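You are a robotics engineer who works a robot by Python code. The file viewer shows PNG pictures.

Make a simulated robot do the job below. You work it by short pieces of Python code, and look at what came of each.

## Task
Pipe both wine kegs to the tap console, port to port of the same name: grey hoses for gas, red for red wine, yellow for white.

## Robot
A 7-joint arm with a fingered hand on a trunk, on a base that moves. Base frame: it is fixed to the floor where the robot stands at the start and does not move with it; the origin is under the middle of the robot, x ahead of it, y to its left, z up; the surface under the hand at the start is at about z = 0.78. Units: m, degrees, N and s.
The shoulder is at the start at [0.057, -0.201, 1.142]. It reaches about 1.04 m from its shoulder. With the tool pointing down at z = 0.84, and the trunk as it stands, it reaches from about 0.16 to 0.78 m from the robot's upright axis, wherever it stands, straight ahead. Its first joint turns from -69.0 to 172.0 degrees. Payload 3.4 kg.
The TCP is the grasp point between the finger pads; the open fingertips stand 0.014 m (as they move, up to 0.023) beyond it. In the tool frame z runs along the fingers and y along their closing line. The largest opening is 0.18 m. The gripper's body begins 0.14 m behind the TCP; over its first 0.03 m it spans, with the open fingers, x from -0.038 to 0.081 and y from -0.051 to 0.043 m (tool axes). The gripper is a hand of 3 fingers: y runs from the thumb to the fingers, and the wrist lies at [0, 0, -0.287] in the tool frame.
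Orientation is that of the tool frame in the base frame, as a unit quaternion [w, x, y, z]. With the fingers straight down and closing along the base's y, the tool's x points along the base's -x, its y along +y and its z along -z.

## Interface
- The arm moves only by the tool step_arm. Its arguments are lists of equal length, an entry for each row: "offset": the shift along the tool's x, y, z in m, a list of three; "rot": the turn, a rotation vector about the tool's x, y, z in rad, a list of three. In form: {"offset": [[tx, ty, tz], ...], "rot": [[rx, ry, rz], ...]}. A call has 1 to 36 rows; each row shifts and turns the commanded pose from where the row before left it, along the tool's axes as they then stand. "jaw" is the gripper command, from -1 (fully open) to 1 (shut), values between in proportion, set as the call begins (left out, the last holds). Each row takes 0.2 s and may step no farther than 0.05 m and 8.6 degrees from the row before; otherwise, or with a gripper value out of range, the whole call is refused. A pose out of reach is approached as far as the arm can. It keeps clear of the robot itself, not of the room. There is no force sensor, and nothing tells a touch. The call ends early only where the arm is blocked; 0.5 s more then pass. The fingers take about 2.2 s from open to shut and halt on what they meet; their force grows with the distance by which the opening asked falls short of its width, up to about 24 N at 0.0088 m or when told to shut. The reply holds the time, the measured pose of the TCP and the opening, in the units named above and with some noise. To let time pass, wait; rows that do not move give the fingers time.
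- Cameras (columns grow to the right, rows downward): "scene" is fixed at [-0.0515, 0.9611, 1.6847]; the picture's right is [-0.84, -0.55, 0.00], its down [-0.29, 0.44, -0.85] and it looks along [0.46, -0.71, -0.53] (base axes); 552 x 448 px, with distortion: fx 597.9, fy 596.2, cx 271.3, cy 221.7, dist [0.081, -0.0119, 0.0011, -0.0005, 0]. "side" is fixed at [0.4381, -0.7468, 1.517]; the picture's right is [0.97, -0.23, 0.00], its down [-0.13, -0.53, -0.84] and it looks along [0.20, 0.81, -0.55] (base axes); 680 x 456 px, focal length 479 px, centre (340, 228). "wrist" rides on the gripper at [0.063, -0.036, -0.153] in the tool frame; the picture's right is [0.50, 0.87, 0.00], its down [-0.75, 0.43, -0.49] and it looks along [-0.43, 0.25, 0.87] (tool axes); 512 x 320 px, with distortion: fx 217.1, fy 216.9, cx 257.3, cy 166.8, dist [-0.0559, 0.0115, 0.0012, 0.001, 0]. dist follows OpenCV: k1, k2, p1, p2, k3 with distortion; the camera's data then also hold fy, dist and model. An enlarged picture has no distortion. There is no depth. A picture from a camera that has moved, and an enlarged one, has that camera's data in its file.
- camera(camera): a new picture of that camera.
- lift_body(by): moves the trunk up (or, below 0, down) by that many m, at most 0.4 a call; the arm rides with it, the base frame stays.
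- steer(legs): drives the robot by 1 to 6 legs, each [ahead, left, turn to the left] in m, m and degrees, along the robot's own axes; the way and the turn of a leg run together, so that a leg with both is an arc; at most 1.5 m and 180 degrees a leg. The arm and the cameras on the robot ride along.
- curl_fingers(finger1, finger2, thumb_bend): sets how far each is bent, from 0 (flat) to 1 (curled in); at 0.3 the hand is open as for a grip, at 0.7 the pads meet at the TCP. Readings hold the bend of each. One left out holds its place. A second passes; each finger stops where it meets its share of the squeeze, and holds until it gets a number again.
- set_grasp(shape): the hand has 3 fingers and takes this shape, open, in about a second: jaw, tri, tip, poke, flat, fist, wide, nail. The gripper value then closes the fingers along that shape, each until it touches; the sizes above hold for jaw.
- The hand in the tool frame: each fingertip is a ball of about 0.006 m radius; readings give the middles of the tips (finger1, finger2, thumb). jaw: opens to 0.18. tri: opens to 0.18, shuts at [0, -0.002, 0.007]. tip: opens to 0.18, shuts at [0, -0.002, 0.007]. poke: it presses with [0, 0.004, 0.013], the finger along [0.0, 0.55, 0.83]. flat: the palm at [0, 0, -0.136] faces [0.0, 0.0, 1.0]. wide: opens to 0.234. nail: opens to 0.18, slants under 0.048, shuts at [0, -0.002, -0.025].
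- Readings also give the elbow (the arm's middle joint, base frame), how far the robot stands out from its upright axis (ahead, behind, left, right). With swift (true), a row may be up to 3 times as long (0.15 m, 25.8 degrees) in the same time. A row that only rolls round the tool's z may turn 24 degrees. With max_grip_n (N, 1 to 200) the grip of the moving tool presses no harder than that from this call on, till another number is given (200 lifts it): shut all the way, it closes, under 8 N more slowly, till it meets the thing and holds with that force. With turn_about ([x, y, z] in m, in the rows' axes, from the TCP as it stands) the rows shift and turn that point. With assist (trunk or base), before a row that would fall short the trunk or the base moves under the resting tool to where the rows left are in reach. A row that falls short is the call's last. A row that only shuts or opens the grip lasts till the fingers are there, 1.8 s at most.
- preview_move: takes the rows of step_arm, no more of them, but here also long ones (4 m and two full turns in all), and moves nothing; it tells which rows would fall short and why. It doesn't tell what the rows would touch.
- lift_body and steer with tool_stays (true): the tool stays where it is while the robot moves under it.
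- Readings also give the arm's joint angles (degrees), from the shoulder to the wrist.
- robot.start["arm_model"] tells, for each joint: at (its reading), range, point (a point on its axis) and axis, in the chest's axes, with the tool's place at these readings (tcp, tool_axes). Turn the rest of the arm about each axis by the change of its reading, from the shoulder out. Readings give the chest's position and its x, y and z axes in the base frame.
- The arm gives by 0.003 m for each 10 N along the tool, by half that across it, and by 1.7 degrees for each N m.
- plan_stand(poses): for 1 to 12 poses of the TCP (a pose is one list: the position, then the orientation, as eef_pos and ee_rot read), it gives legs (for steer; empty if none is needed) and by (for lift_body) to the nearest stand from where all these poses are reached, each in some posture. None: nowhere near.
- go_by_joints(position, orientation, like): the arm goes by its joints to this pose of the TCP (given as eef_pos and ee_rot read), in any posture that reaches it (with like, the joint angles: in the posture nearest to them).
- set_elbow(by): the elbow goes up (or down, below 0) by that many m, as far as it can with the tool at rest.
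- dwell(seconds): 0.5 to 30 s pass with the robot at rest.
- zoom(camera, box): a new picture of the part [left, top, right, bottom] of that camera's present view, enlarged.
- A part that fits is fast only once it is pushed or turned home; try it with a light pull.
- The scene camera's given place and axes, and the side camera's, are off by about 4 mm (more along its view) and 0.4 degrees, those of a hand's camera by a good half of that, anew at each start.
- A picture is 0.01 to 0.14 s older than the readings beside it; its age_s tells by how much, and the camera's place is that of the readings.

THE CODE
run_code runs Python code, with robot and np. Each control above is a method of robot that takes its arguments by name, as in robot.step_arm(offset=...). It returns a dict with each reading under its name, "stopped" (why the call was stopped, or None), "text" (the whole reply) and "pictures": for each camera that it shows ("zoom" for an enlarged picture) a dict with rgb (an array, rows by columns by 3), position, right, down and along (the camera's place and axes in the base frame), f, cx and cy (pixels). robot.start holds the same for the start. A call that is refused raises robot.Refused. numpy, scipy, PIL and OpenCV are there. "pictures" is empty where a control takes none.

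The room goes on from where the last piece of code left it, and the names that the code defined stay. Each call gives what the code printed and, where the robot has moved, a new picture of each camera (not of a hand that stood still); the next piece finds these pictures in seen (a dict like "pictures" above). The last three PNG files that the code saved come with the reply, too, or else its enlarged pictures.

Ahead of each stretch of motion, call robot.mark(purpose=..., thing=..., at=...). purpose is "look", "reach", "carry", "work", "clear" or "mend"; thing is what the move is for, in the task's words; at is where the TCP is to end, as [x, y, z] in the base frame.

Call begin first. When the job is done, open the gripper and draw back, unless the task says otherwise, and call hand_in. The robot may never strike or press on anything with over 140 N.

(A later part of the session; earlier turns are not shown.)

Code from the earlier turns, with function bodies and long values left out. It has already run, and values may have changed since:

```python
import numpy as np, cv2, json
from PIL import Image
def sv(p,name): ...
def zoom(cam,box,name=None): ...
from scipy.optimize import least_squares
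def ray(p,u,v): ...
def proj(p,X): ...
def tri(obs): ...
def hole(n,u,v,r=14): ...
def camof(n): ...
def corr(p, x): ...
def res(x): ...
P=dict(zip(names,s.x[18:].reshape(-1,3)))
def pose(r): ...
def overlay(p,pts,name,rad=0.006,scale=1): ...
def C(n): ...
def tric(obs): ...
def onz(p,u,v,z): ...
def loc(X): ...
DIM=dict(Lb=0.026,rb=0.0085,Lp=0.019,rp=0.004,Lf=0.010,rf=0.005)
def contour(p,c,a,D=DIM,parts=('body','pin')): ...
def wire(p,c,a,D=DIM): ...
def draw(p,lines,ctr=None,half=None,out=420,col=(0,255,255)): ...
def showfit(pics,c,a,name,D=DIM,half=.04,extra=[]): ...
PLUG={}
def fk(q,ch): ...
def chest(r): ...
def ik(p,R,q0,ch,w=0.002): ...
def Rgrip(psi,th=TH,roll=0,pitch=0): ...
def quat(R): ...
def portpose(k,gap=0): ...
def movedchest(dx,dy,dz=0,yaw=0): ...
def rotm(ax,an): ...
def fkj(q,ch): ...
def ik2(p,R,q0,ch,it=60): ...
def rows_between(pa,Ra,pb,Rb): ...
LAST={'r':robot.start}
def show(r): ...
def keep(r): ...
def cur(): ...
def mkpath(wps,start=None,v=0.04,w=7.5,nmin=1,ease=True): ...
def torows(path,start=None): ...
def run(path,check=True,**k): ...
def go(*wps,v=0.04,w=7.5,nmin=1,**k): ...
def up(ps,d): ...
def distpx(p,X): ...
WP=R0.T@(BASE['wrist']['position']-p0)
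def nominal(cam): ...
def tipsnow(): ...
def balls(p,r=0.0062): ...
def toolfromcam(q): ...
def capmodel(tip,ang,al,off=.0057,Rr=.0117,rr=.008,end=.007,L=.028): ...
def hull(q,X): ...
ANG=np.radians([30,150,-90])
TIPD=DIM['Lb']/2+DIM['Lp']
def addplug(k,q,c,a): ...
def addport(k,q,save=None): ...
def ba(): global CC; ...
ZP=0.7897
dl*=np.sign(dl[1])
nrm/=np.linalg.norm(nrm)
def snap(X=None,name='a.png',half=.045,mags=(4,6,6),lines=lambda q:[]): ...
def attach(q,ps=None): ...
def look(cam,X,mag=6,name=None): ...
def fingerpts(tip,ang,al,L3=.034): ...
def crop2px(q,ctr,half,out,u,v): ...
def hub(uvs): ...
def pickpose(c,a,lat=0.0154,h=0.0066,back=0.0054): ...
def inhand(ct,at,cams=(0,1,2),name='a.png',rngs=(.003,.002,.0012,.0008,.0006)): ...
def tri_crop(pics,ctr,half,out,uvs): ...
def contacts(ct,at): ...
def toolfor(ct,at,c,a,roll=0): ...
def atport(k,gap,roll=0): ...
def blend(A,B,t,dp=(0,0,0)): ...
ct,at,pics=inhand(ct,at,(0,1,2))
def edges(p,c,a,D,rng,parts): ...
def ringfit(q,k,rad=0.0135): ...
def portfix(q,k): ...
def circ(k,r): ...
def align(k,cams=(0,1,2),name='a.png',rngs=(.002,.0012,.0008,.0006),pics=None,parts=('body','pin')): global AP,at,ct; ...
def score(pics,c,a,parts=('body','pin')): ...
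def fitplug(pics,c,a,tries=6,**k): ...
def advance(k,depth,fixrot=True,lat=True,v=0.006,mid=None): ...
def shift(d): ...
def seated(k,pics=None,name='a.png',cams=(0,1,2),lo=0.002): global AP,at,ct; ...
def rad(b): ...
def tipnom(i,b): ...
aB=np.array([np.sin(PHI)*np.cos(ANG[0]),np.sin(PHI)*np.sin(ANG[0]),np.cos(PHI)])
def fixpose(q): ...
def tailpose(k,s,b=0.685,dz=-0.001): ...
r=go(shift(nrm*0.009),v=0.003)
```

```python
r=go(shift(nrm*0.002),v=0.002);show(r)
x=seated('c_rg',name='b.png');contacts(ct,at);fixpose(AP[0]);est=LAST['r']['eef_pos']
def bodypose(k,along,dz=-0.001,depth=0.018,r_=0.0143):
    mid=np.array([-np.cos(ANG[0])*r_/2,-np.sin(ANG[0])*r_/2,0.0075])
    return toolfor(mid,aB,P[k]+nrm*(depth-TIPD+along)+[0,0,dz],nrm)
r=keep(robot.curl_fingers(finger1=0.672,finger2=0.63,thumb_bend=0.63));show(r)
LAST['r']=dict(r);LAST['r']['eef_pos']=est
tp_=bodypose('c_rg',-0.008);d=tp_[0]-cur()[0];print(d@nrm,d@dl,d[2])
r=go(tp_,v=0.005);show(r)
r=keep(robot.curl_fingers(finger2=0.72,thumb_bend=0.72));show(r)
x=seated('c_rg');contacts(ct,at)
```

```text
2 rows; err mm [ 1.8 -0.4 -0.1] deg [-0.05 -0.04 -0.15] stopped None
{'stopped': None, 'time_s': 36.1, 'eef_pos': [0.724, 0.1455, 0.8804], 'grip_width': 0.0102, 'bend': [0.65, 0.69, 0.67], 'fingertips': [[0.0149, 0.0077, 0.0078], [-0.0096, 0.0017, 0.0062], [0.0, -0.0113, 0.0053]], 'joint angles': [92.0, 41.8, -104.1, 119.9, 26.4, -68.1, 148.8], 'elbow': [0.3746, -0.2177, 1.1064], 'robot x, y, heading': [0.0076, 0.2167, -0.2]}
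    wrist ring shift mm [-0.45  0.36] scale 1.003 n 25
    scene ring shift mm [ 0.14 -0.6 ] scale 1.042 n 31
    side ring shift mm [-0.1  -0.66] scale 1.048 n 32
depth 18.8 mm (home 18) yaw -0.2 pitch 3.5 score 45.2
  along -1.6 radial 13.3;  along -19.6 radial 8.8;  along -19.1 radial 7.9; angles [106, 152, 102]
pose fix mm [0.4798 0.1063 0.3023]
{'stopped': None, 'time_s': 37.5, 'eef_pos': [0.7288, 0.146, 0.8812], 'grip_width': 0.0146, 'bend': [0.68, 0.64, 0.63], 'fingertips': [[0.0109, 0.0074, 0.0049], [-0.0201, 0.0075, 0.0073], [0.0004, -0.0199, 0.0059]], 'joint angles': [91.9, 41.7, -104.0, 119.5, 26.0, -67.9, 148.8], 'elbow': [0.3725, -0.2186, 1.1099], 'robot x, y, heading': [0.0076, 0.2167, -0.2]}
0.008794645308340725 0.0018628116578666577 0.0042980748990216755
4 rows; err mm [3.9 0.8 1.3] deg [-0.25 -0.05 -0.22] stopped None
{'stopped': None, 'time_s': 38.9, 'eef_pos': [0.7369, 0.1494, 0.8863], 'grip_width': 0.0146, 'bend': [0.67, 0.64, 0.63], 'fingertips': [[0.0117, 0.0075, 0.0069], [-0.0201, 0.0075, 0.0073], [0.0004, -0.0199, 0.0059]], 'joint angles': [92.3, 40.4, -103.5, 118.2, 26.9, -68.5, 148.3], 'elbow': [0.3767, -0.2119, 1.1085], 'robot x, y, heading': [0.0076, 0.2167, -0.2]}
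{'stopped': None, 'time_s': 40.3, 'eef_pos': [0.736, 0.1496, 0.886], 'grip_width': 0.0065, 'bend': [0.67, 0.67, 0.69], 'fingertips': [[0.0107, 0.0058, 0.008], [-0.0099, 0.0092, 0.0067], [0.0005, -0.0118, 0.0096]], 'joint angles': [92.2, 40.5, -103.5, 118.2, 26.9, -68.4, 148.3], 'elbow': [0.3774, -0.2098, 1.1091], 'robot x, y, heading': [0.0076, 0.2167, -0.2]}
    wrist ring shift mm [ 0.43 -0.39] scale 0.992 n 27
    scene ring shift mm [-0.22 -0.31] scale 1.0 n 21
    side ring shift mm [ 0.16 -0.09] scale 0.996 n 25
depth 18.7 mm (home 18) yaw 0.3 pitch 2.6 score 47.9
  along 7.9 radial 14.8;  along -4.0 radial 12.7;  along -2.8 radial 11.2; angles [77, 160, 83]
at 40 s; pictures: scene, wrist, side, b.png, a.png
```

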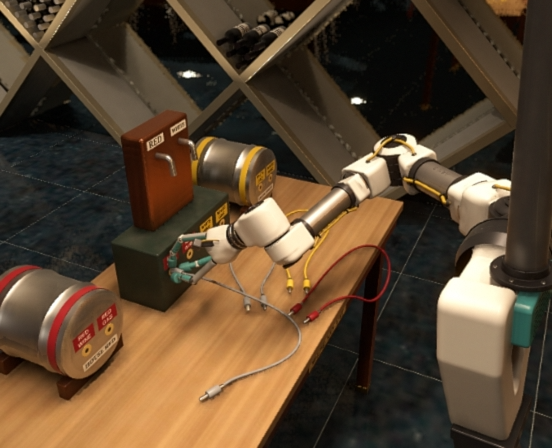

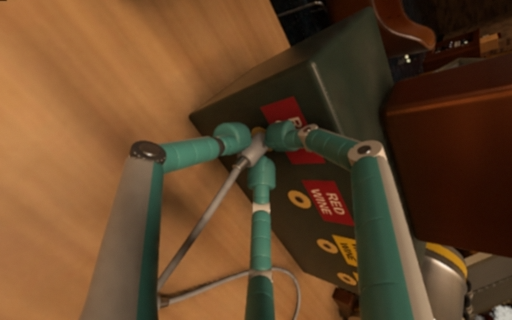

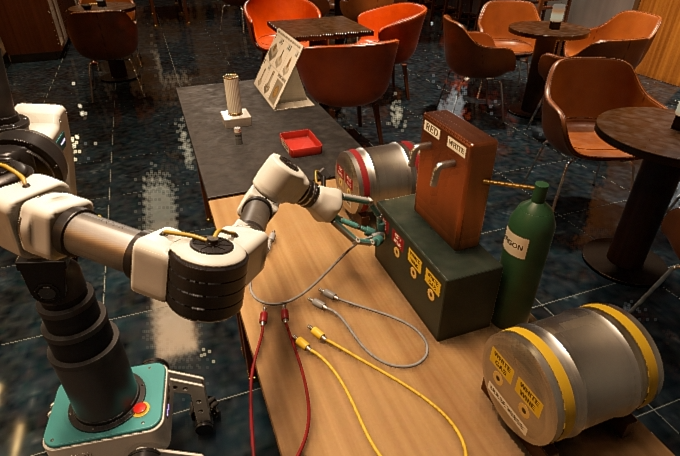

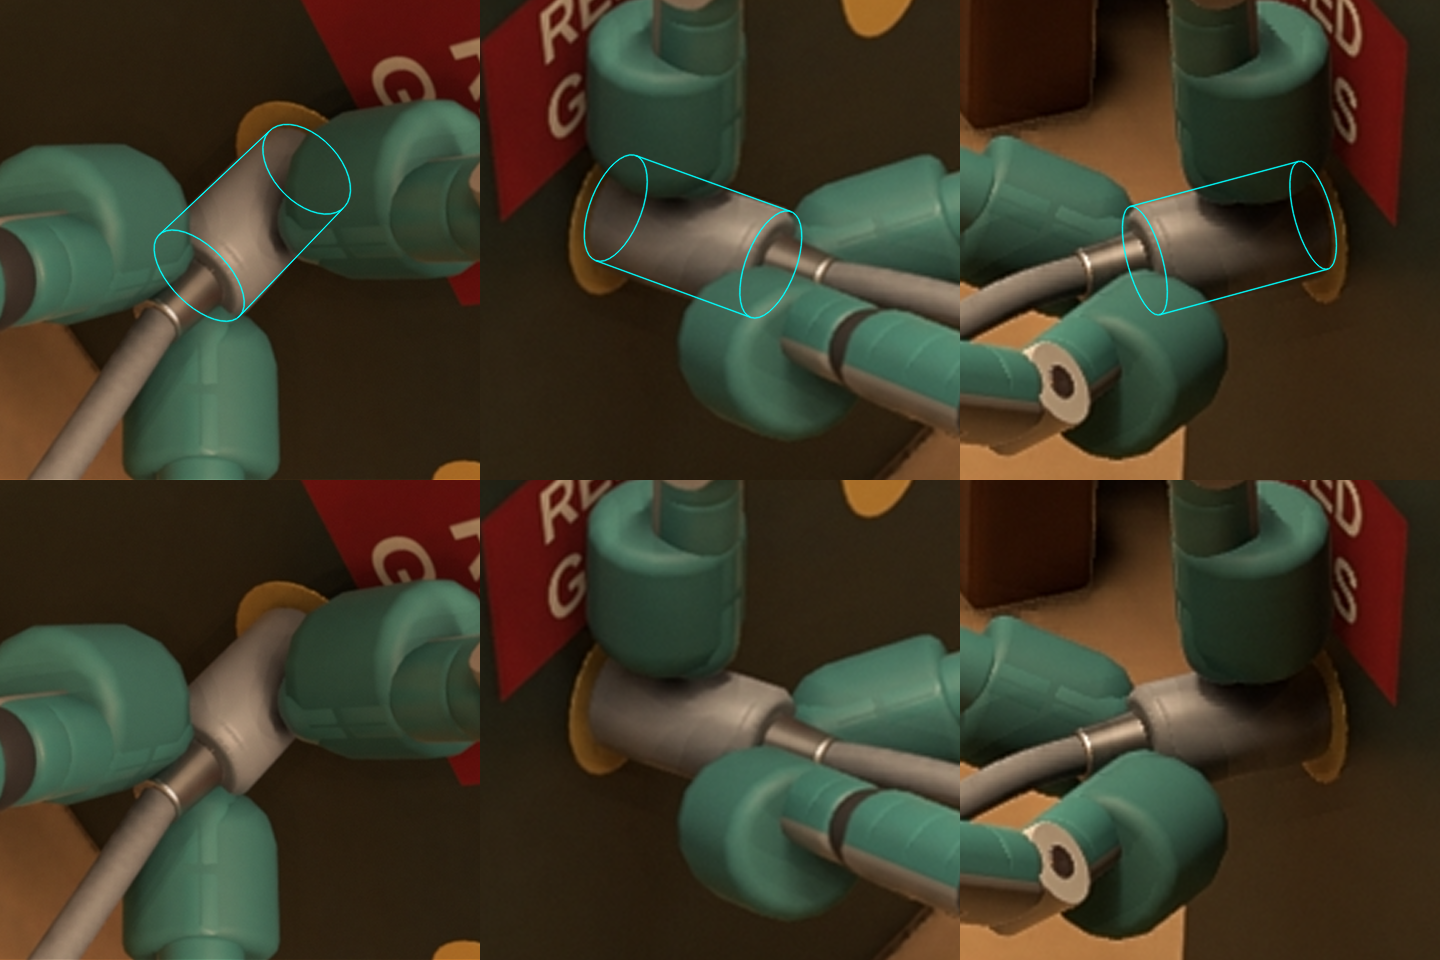

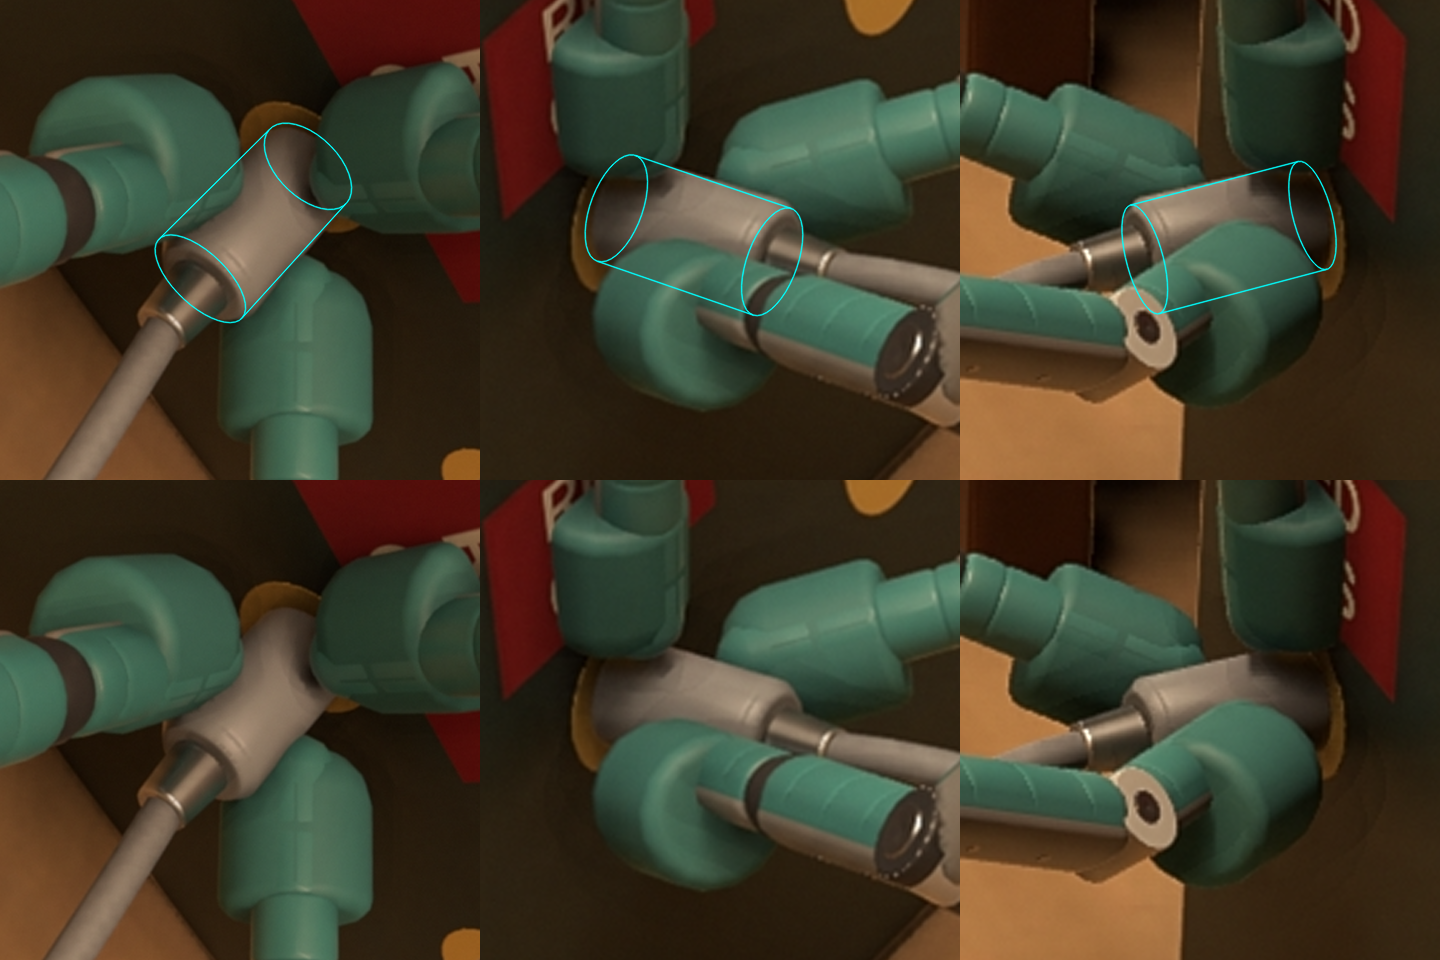

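```python
robot.mark(purpose='work',thing='light pull on grey plug in console RED GAS',at=list(map(float,shift(-nrm*.005)[0])))
r=go(shift(-nrm*0.005),v=0.003);show(r)
x=seated('c_rg');contacts(ct,at)
```

```text
3 rows; err mm [ 3.3 -0.2 -1.2] deg [-0.1  -0.09 -0.29] stopped None
{'stopped': None, 'time_s': 41.3, 'eef_pos': [0.7343, 0.1488, 0.8848], 'grip_width': 0.0073, 'bend': [0.67, 0.67, 0.69], 'fingertips': [[0.0119, 0.0073, 0.0076], [-0.0086, 0.0097, 0.0066], [0.0005, -0.0118, 0.0096]], 'joint angles': [92.9, 40.7, -104.4, 118.8, 26.7, -68.4, 149.1], 'elbow': [0.3782, -0.2087, 1.1122], 'robot x, y, heading': [0.0077, 0.2167, -0.2]}
    wrist ring shift mm [-0.38  0.12] scale 0.994 n 28
    scene ring shift mm [-0.2  -0.27] scale 1.0 n 24
    side ring shift mm [ 0.16 -0.16] scale 1.0 n 26
depth 18.9 mm (home 18) yaw 1.7 pitch 3.6 score 47.6
  along 7.1 radial 15.3;  along -5.5 radial 12.7;  along -4.5 radial 11.1; angles [71, 162, 91]
at 41 s; pictures: scene, wrist, side, a.png
```

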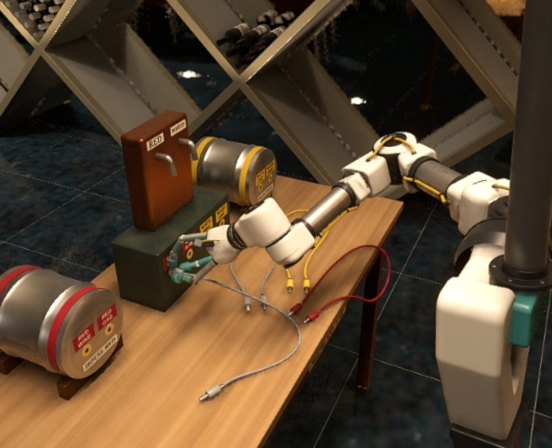

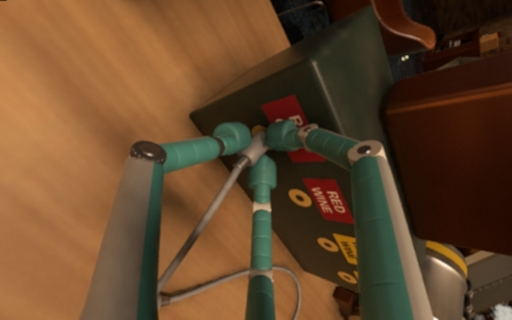

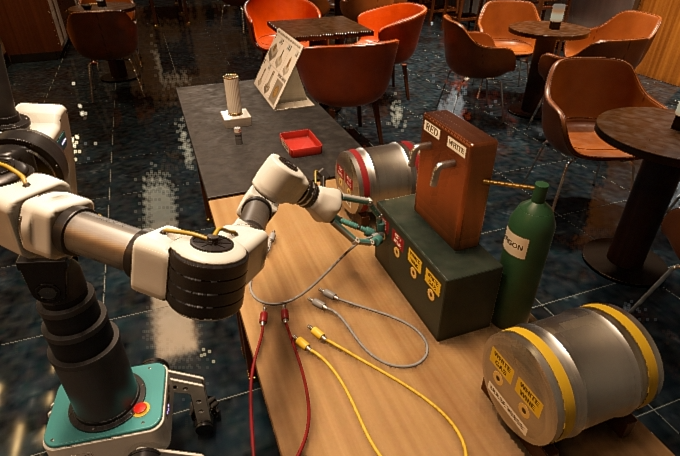

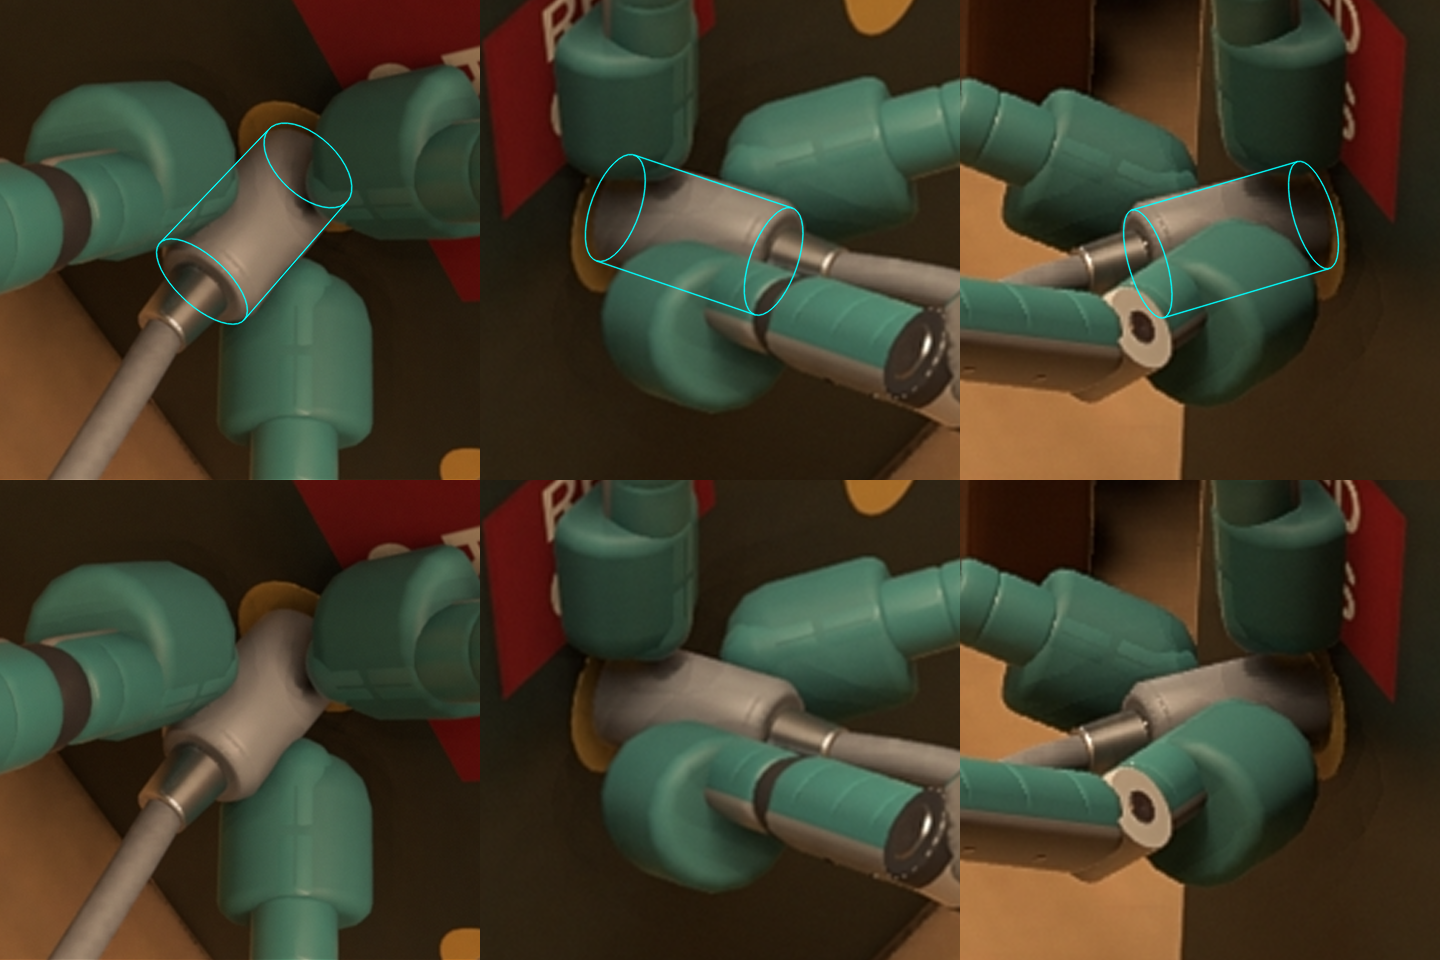

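```python
def handpatch():
    X=ps0[0]+ps0[1]@np.array([0,0,-.15]);return [look(c_,X,6) for c_ in('scene','side')],X
ps0=cur();A0,X=handpatch()
robot.mark(purpose='clear',thing='grey plug in console RED GAS',at=list(map(float,shift(-nrm*.05+[0,0,.04])[0])))
r=keep(robot.curl_fingers(finger2=0.63,thumb_bend=0.63));show(r)
A1,X=handpatch()
for q0,q1 in zip(A0,A1):
    uv=proj(q0,X).astype(int);pxm=q0['f']/((X-q0['position'])@q0['along']);h=int(.035*pxm)
    g0=cv2.cvtColor(q0['rgb'],cv2.COLOR_RGB2GRAY);g1=cv2.cvtColor(q1['rgb'],cv2.COLOR_RGB2GRAY)
    pts=cv2.goodFeaturesToTrack(g0,40,.02,5,mask=cv2.circle(np.zeros_like(g0),tuple(map(int,uv)),h,255,-1))
    p1,st,_=cv2.calcOpticalFlowPyrLK(g0,g1,pts,None);d=np.median((p1-pts)[:,0],0)/pxm*1000
    print(q0['cam'],d,'per mm along nrm:',nrm@q0['right'],nrm@q0['down'])
x=seated('c_rg')
```

```text
{'stopped': None, 'time_s': 42.5, 'eef_pos': [0.7321, 0.1479, 0.8862], 'grip_width': 0.0166, 'bend': [0.67, 0.63, 0.63], 'fingertips': [[0.0121, 0.0065, 0.0066], [-0.0191, 0.0122, 0.0074], [-0.0001, -0.0231, 0.0065]], 'joint angles': [93.0, 40.7, -104.4, 119.0, 26.9, -68.6, 149.1], 'elbow': [0.374, -0.2105, 1.115], 'robot x, y, heading': [0.0076, 0.2167, -0.2]}
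scene [ 1.8307 -0.1269] per mm along nrm: -0.9005403675951011 -0.22574982764605933
side [-2.0948 -0.1049] per mm along nrm: 0.9369442658949739 -0.19375683303241736
    wrist ring shift mm [0.33 0.48] scale 1.006 n 26
    scene ring shift mm [ 0.09 -0.51] scale 1.035 n 30
    side ring shift mm [ 0.09 -0.1 ] scale 1.004 n 31
depth 18.5 mm (home 18) yaw 1.2 pitch 1.4 score 70.7
at 43 s; pictures: scene, wrist, side, a.png
```

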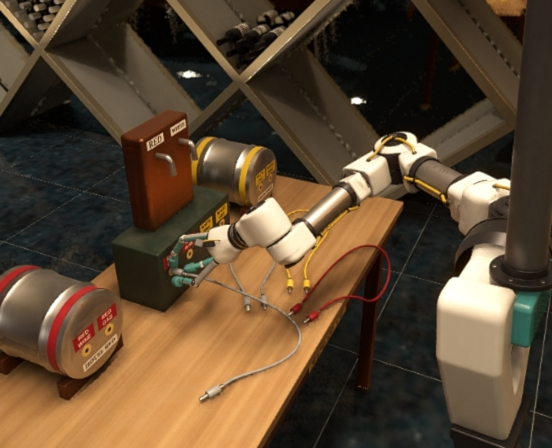

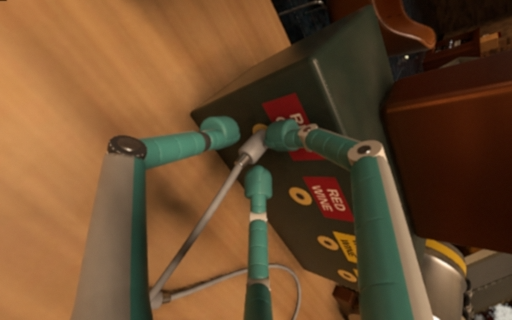

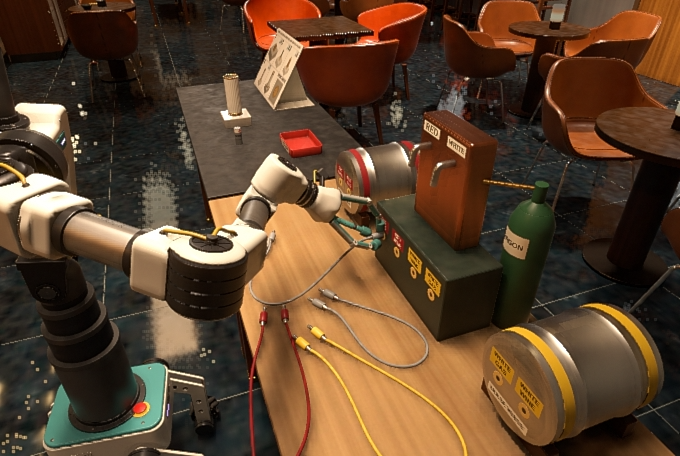

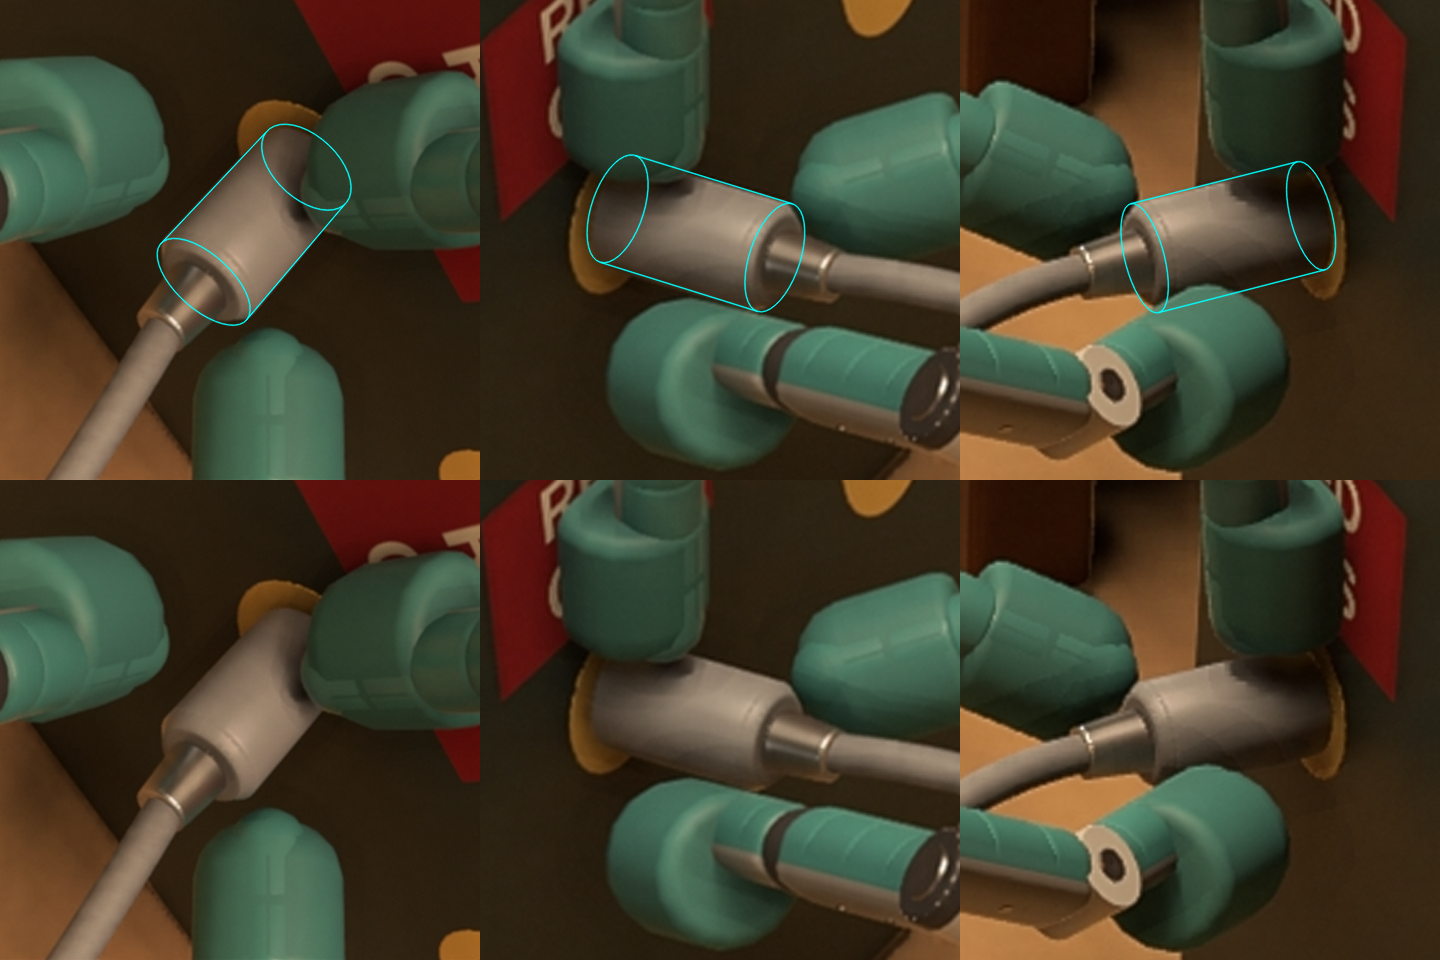

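```python
def findplug(c,a,cams=('scene','side'),name='a.png',fixz=ZP,rngs=(.003,.002,.001,.0006)):
    pics=[look(n,c+a*.008,6 if n!='wrist' else 4) for n in cams]
    c1,a1,_,e,n=fitplug(pics,c,a,fixz=fixz,rngs=rngs)
    Image.fromarray(np.hstack([draw(q,wire(q,c1,a1)+(balls(q,.006) if q['cam']=='wrist' else []),c1+a1*.008,.045,500) for q in pics])).save(name)
    print('plug',c1,'moved',((c1-c)*1000).round(1),'heading',np.degrees(np.arctan2(a1[1],a1[0])).round(1),'pitch',np.degrees(np.arcsin(a1[2])).round(1),'res',round(e,3),n);return c1,a1
def aB_(phi): return np.array([np.sin(phi)*np.cos(ANG[0]),np.sin(phi)*np.sin(ANG[0]),np.cos(phi)])
MID0=np.array([-0.0072,-0.00415,0.007])
def pickB(c,a,phi=42,along=-0.0075,roll=0,dz=0.0):
    a=np.array([a[0],a[1],0]);a/=np.linalg.norm(a)
    return toolfor(MID0,aB_(np.radians(phi)),c+a*along+[0,0,dz],a,np.radians(roll))
def settle():
    """average the TCP reading with the wrist camera's own pose"""
    w=robot.camera(camera='wrist')['pictures']['wrist'];pc,Rc=toolfromcam(w);p,R=pose(LAST['r'])
    LAST['r']=dict(LAST['r']);LAST['r']['eef_pos']=list((p+pc+R@(WP-np.array([.0634,-.0364,-.1529])))/2)
c1,a1=findplug(*PLUG['gA2'],cams=('scene',))
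pk=pickB(c1,a1);settle();p,R=cur()
w1=(p-nrm*0.025+[0,0,.03],R)
robot.mark(purpose='reach',thing='grey gas hose, second plug',at=list(map(float,pk[0])))
r=go(w1,blend(w1,up(pk,.03),.55,(0,0,.025)),up(pk,.03),v=0.03,w=6);show(r)
settle();c1,a1=findplug(c1,a1,cams=('wrist',))
```

```text
plug [0.5044 0.3284 0.7897] moved [0.7 1.5 0. ] heading 73.1 pitch 0.0 res 0.08 [56]
14 rows; err mm [ 0.9 -0.8 -1.1] deg [0.26 0.13 0.2 ] stopped None
{'stopped': None, 'time_s': 45.8, 'eef_pos': [0.5032, 0.3208, 0.8295], 'grip_width': 0.0163, 'bend': [0.67, 0.63, 0.63], 'fingertips': [[0.0121, 0.0065, 0.0066], [-0.0191, 0.0122, 0.0074], [0.0, -0.0221, 0.007]], 'joint angles': [95.9, 43.1, -116.9, 132.0, 37.8, -27.7, 102.2], 'elbow': [0.3668, -0.2246, 1.1177], 'robot x, y, heading': [0.0076, 0.2167, -0.2]}
plug [0.5035 0.3277 0.7897] moved [-0.9 -0.7 -0. ] heading 73.1 pitch -0.0 res 0.02 [41]
at 46 s; pictures: scene, wrist, side, a.png
```

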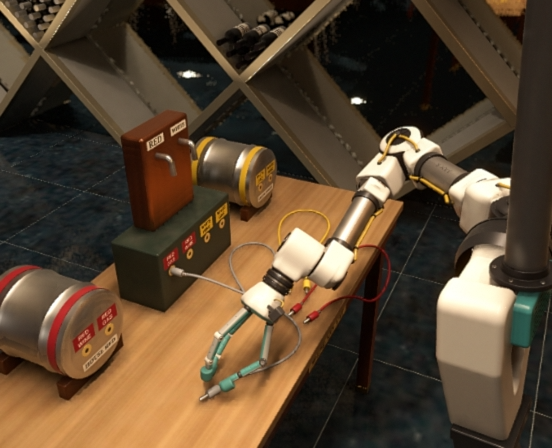

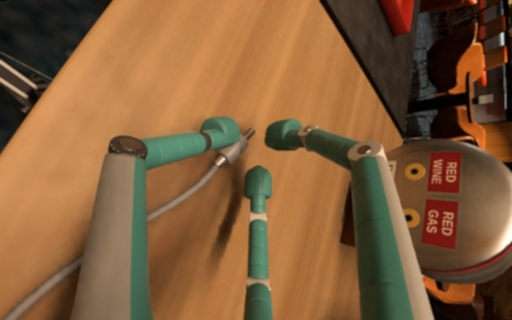

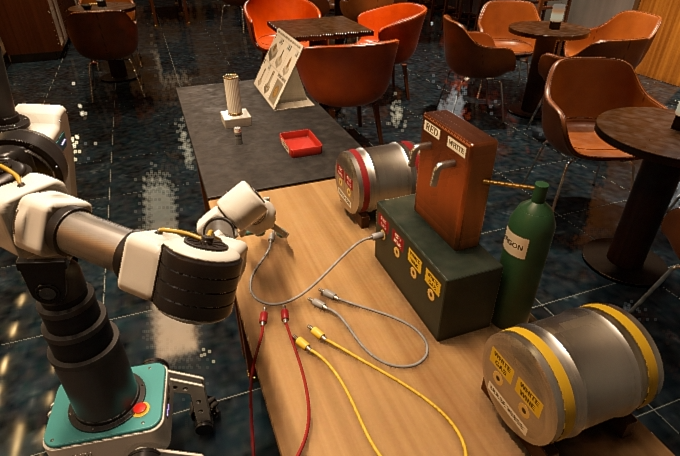

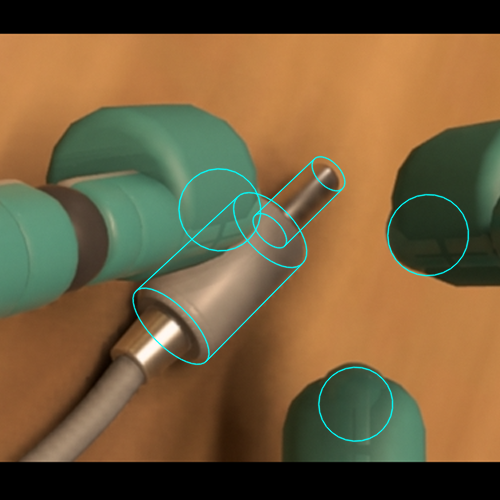

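```python
pk=pickB(c1,a1,dz=0.0003)
r=go(pk,v=0.012);show(r)
p,R=cur();ct,at=R.T@(c1-p),R.T@a1
r=keep(robot.curl_fingers(finger2=0.72,thumb_bend=0.72));show(r)
settle();ct,at,pics=inhand(ct+[0.0015,.0015,.001],at,(0,1));contacts(ct,at)
```

```text
4 rows; err mm [-2.7  0.1 -0.3] deg [-0.18 -0.02  0.23] stopped None
{'stopped': None, 'time_s': 46.9, 'eef_pos': [0.4988, 0.321, 0.8006], 'grip_width': 0.0163, 'bend': [0.67, 0.63, 0.63], 'fingertips': [[0.0121, 0.0065, 0.0066], [-0.0191, 0.0122, 0.0074], [0.0, -0.0221, 0.007]], 'joint angles': [91.0, 42.7, -116.2, 130.3, 33.8, -28.3, 102.1], 'elbow': [0.3641, -0.2229, 1.0925], 'robot x, y, heading': [0.0076, 0.2167, -0.2]}
{'stopped': None, 'time_s': 47.8, 'eef_pos': [0.499, 0.321, 0.8006], 'grip_width': 0.0072, 'bend': [0.67, 0.68, 0.69], 'fingertips': [[0.0121, 0.0065, 0.0066], [-0.0065, 0.0094, 0.0067], [0.0003, -0.0114, 0.0092]], 'joint angles': [91.0, 42.7, -116.2, 130.3, 33.8, -28.3, 102.1], 'elbow': [0.3641, -0.2229, 1.0925], 'robot x, y, heading': [0.0076, 0.2167, -0.2]}
plug [0.5032 0.3329 0.7909] heading 86.1 pitch 5.9 in tool [-0.0002  0.0011  0.0162] [0.7407 0.1711 0.6497] res 0.088 [12, 39]
  along 3.7 radial 16.1;  along -9.5 radial 10.5;  along -6.4 radial 12.9; angles [56, 138, 82]
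at 48 s; pictures: scene, wrist, side, a.png
```

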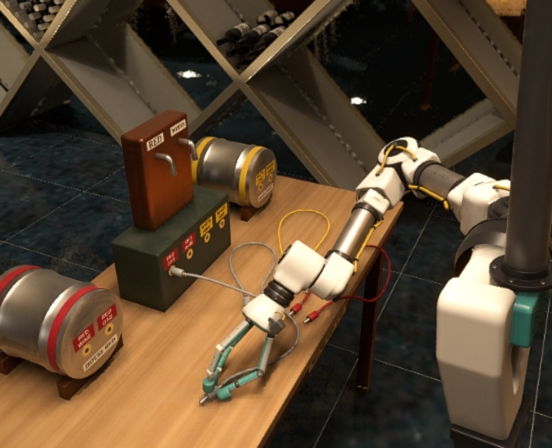

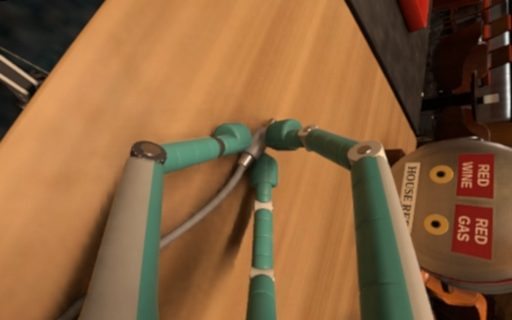

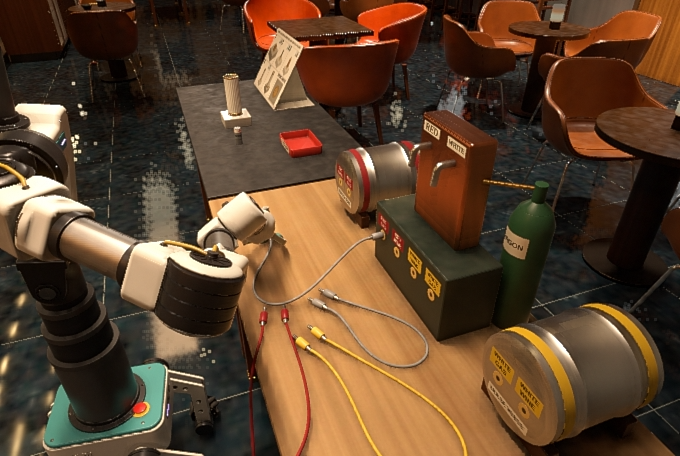

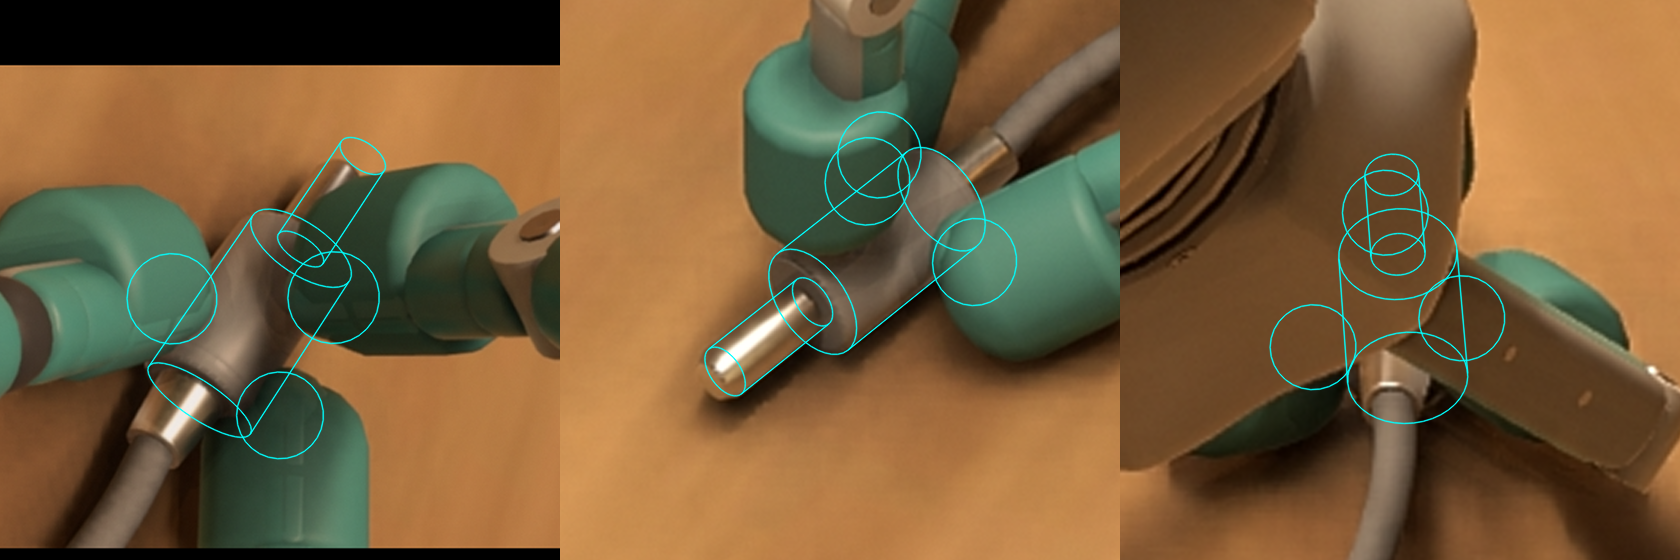

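```python
robot.mark(purpose='carry',thing='grey gas hose, second plug to red keg RED GAS',at=[0.668,0.364,0.887])
r=go(up(cur(),0.02),v=0.01);show(r)
settle();ct,at,pics=inhand(ct,at,(0,1));contacts(ct,at)
```

```text
4 rows; err mm [ 1.4 -0.5 -0.8] deg [ 0.  0. -0.] stopped None
{'stopped': None, 'time_s': 49.0, 'eef_pos': [0.5, 0.3209, 0.8207], 'grip_width': 0.0072, 'bend': [0.67, 0.68, 0.69], 'fingertips': [[0.0121, 0.0065, 0.0066], [-0.0072, 0.0101, 0.0072], [0.0003, -0.0114, 0.0092]], 'joint angles': [94.3, 42.8, -116.4, 131.8, 36.6, -28.6, 102.2], 'elbow': [0.3671, -0.2287, 1.11], 'robot x, y, heading': [0.0076, 0.2167, -0.2]}
plug [0.5038 0.3326 0.8084] heading 77.1 pitch 7.4 in tool [-0.001   0.      0.0173] [0.6911 0.321  0.6475] res 0.124 [21, 32]
  along 4.2 radial 17.6;  along -7.6 radial 13.6;  along -8.0 radial 11.6; angles [59, 131, 72]
at 49 s; pictures: scene, wrist, side, a.png
```

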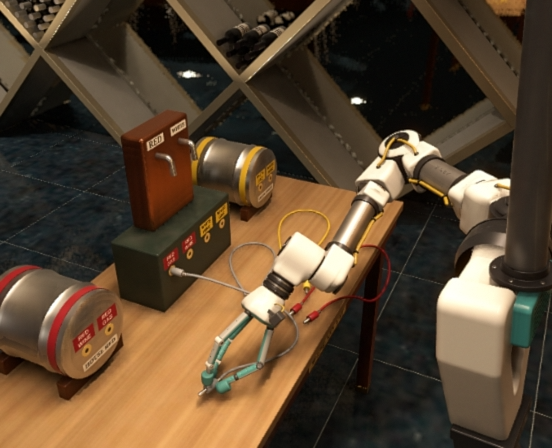

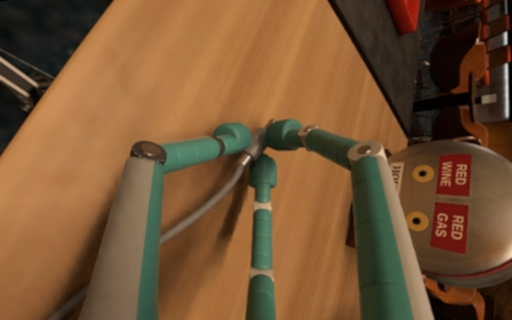

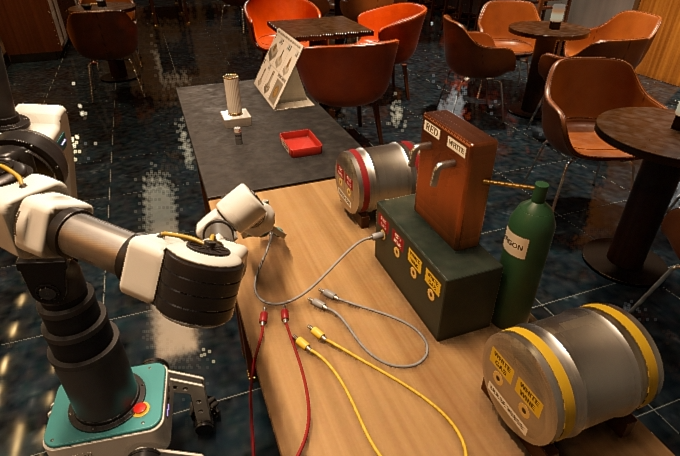

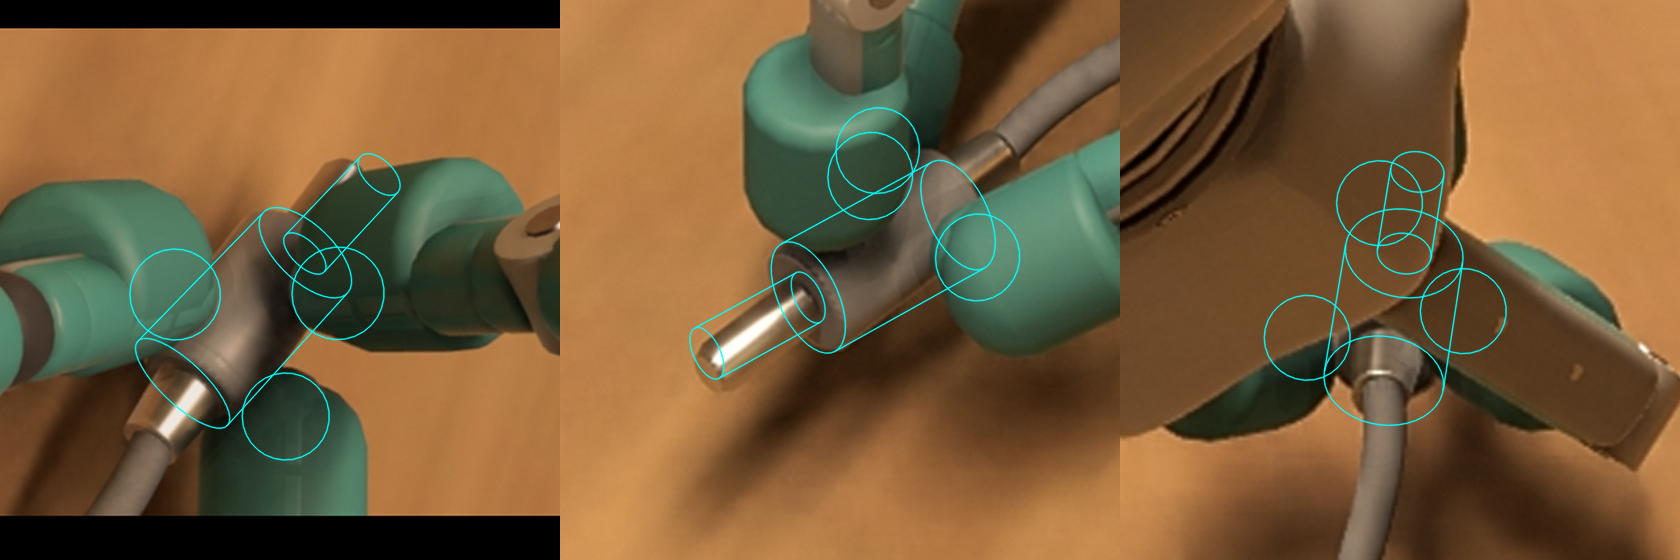

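```python
FEND=DIM['Lb']/2+0.0098
_contour=contour
def contour(p,c,a,D=DIM,parts=('body','pin')):
    out=_contour(p,c,a,D,parts)
    a=a/np.linalg.norm(a);v=c-p['position'];v/=np.linalg.norm(v);s=np.cross(a,v);s/=np.linalg.norm(s);h=D['Lb']/2
    fer=[]
    for t in(.45,.6,.75,.9):
        for sg in(1,-1): fer.append((c-a*(h+.0098*t)+sg*s*(.0053-.0017*t),a*.0098+sg*s*.0017,'f'))
    fer=[(X,T/np.linalg.norm(T),k) for X,T,k in fer]
    return fer+out
_wire=wire
def wire(p,c,a,D=DIM):
    L=_wire(p,c,a,D);a=a/np.linalg.norm(a);v=c-p['position'];v/=np.linalg.norm(v);s=np.cross(a,v);s/=np.linalg.norm(s);w=np.cross(s,a);h=D['Lb']/2
    return L+[[c-a*h+sg*s*.0053,c-a*FEND+sg*s*.0036] for sg in(1,-1)]+[[c-a*FEND+.0036*(s*np.cos(q)+w*np.sin(q)) for q in np.linspace(0,2*np.pi,30)]]
def manual(pics,ctr,half,out,tips,fers,c,a,name='a.png'):
    def f(x):
        cc=x[:3];aa=x[3:]/np.linalg.norm(x[3:]);r=[(np.linalg.norm(x[3:])-1)*100]
        for q,t,g in zip(pics,tips,fers):
            pxm=q['f']/((cc-q['position'])@q['along'])/1000
            if t: r+=list((proj(q,cc+aa*(TIPD-.001))-crop2px(q,ctr,half,out,*t))/pxm)
            if g: r+=list((proj(q,cc-aa*FEND)-crop2px(q,ctr,half,out,*g))/pxm)
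        return r
    s=least_squares(f,np.r_[c,a],x_scale=[.001]*3+[.03]*3);c=s.x[:3];a=s.x[3:]/np.linalg.norm(s.x[3:])
    print('manual',c,'heading',np.degrees(np.arctan2(a[1],a[0])).round(1),'pitch',np.degrees(np.arcsin(a[2])).round(1),s.fun.round(1))
    Image.fromarray(np.hstack([draw(q,wire(q,c,a)+balls(q,.006),ctr,half,out) for q in pics])).save(name);return c,a
p,R=cur();c=p+R@ct;a=R@at
c,a=manual(pics,c+a*.008,.04,560,[(338,172),(158,368),None],[(148,441),(443,148),(265,385)],c,a)
ct,at=R.T@(c-p),R.T@a;print(ct,at);contacts(ct,at)
```

```text
manual [0.5035 0.332  0.81  ] heading 79.8 pitch -3.4 [ 0.   1.3  0.6  2.   0.3  0.8  1.   0.6  0.2 -0.9  1.3]
[-0.0003  0.0003  0.0158] [0.5956 0.211  0.7751]
  along 1.6 radial 16.5;  along -8.7 radial 11.9;  along -7.2 radial 11.4; angles [70, 158, 88]
at 49 s; pictures: a.png
```

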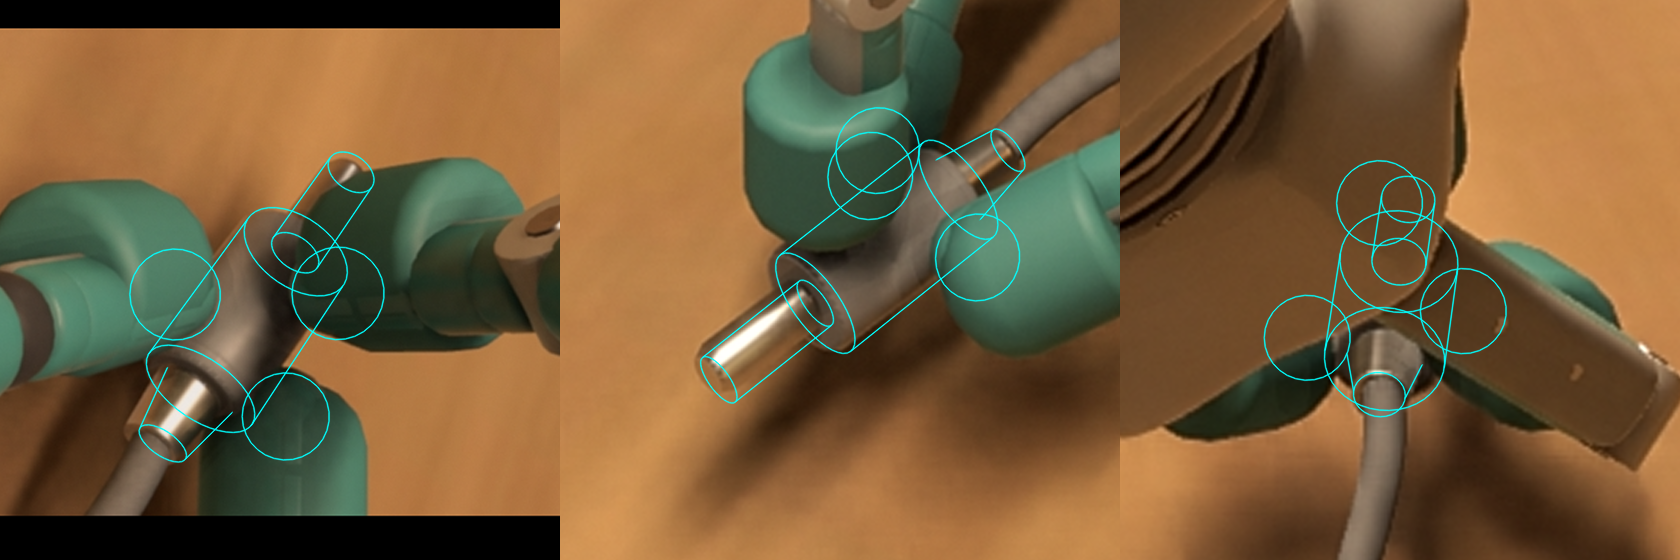

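```python
tg=atport('k_rg',0.012)
robot.mark(purpose='carry',thing='grey gas hose, second plug to red keg RED GAS',at=list(map(float,tg[0])))
r=go(blend(cur(),tg,.55,(-.015,0,.02)),tg,v=0.025,w=6);show(r)
settle();c,a=align('k_rg');contacts(ct,at)
```

```text
14 rows; err mm [2.1 0.1 0.9] deg [ 0.18 -0.25 -0.34] stopped None
{'stopped': None, 'time_s': 52.3, 'eef_pos': [0.674, 0.3653, 0.8866], 'grip_width': 0.0014, 'bend': [0.67, 0.7, 0.71], 'fingertips': [[0.0121, 0.0065, 0.0066], [-0.0059, 0.0016, 0.0056], [-0.0002, -0.0045, 0.0071]], 'joint angles': [73.2, 9.1, -86.5, 108.2, 15.9, -94.1, 155.3], 'elbow': [0.4189, -0.0156, 0.9864], 'robot x, y, heading': [0.0076, 0.2167, -0.2]}
    wrist ring shift mm [0.36 0.22] scale 0.979 n 49
    scene ring shift mm [-0.23 -0.22] scale 0.977 n 72
    side ring shift mm [ 0.04 -0.37] scale 0.983 n 71
tip: depth -13.3 left -1.51 up 1.89 mm; yaw 1.9 pitch 2.8 res 0.311 [11, 9, 26] in tool [-0.0033  0.0022  0.0135] [0.6406 0.1847 0.7454]
  along 5.5 radial 16.6;  along -7.7 radial 3.3;  along -4.0 radial 8.9; angles [3, 58, 54]
at 52 s; pictures: scene, wrist, side, a.png
```

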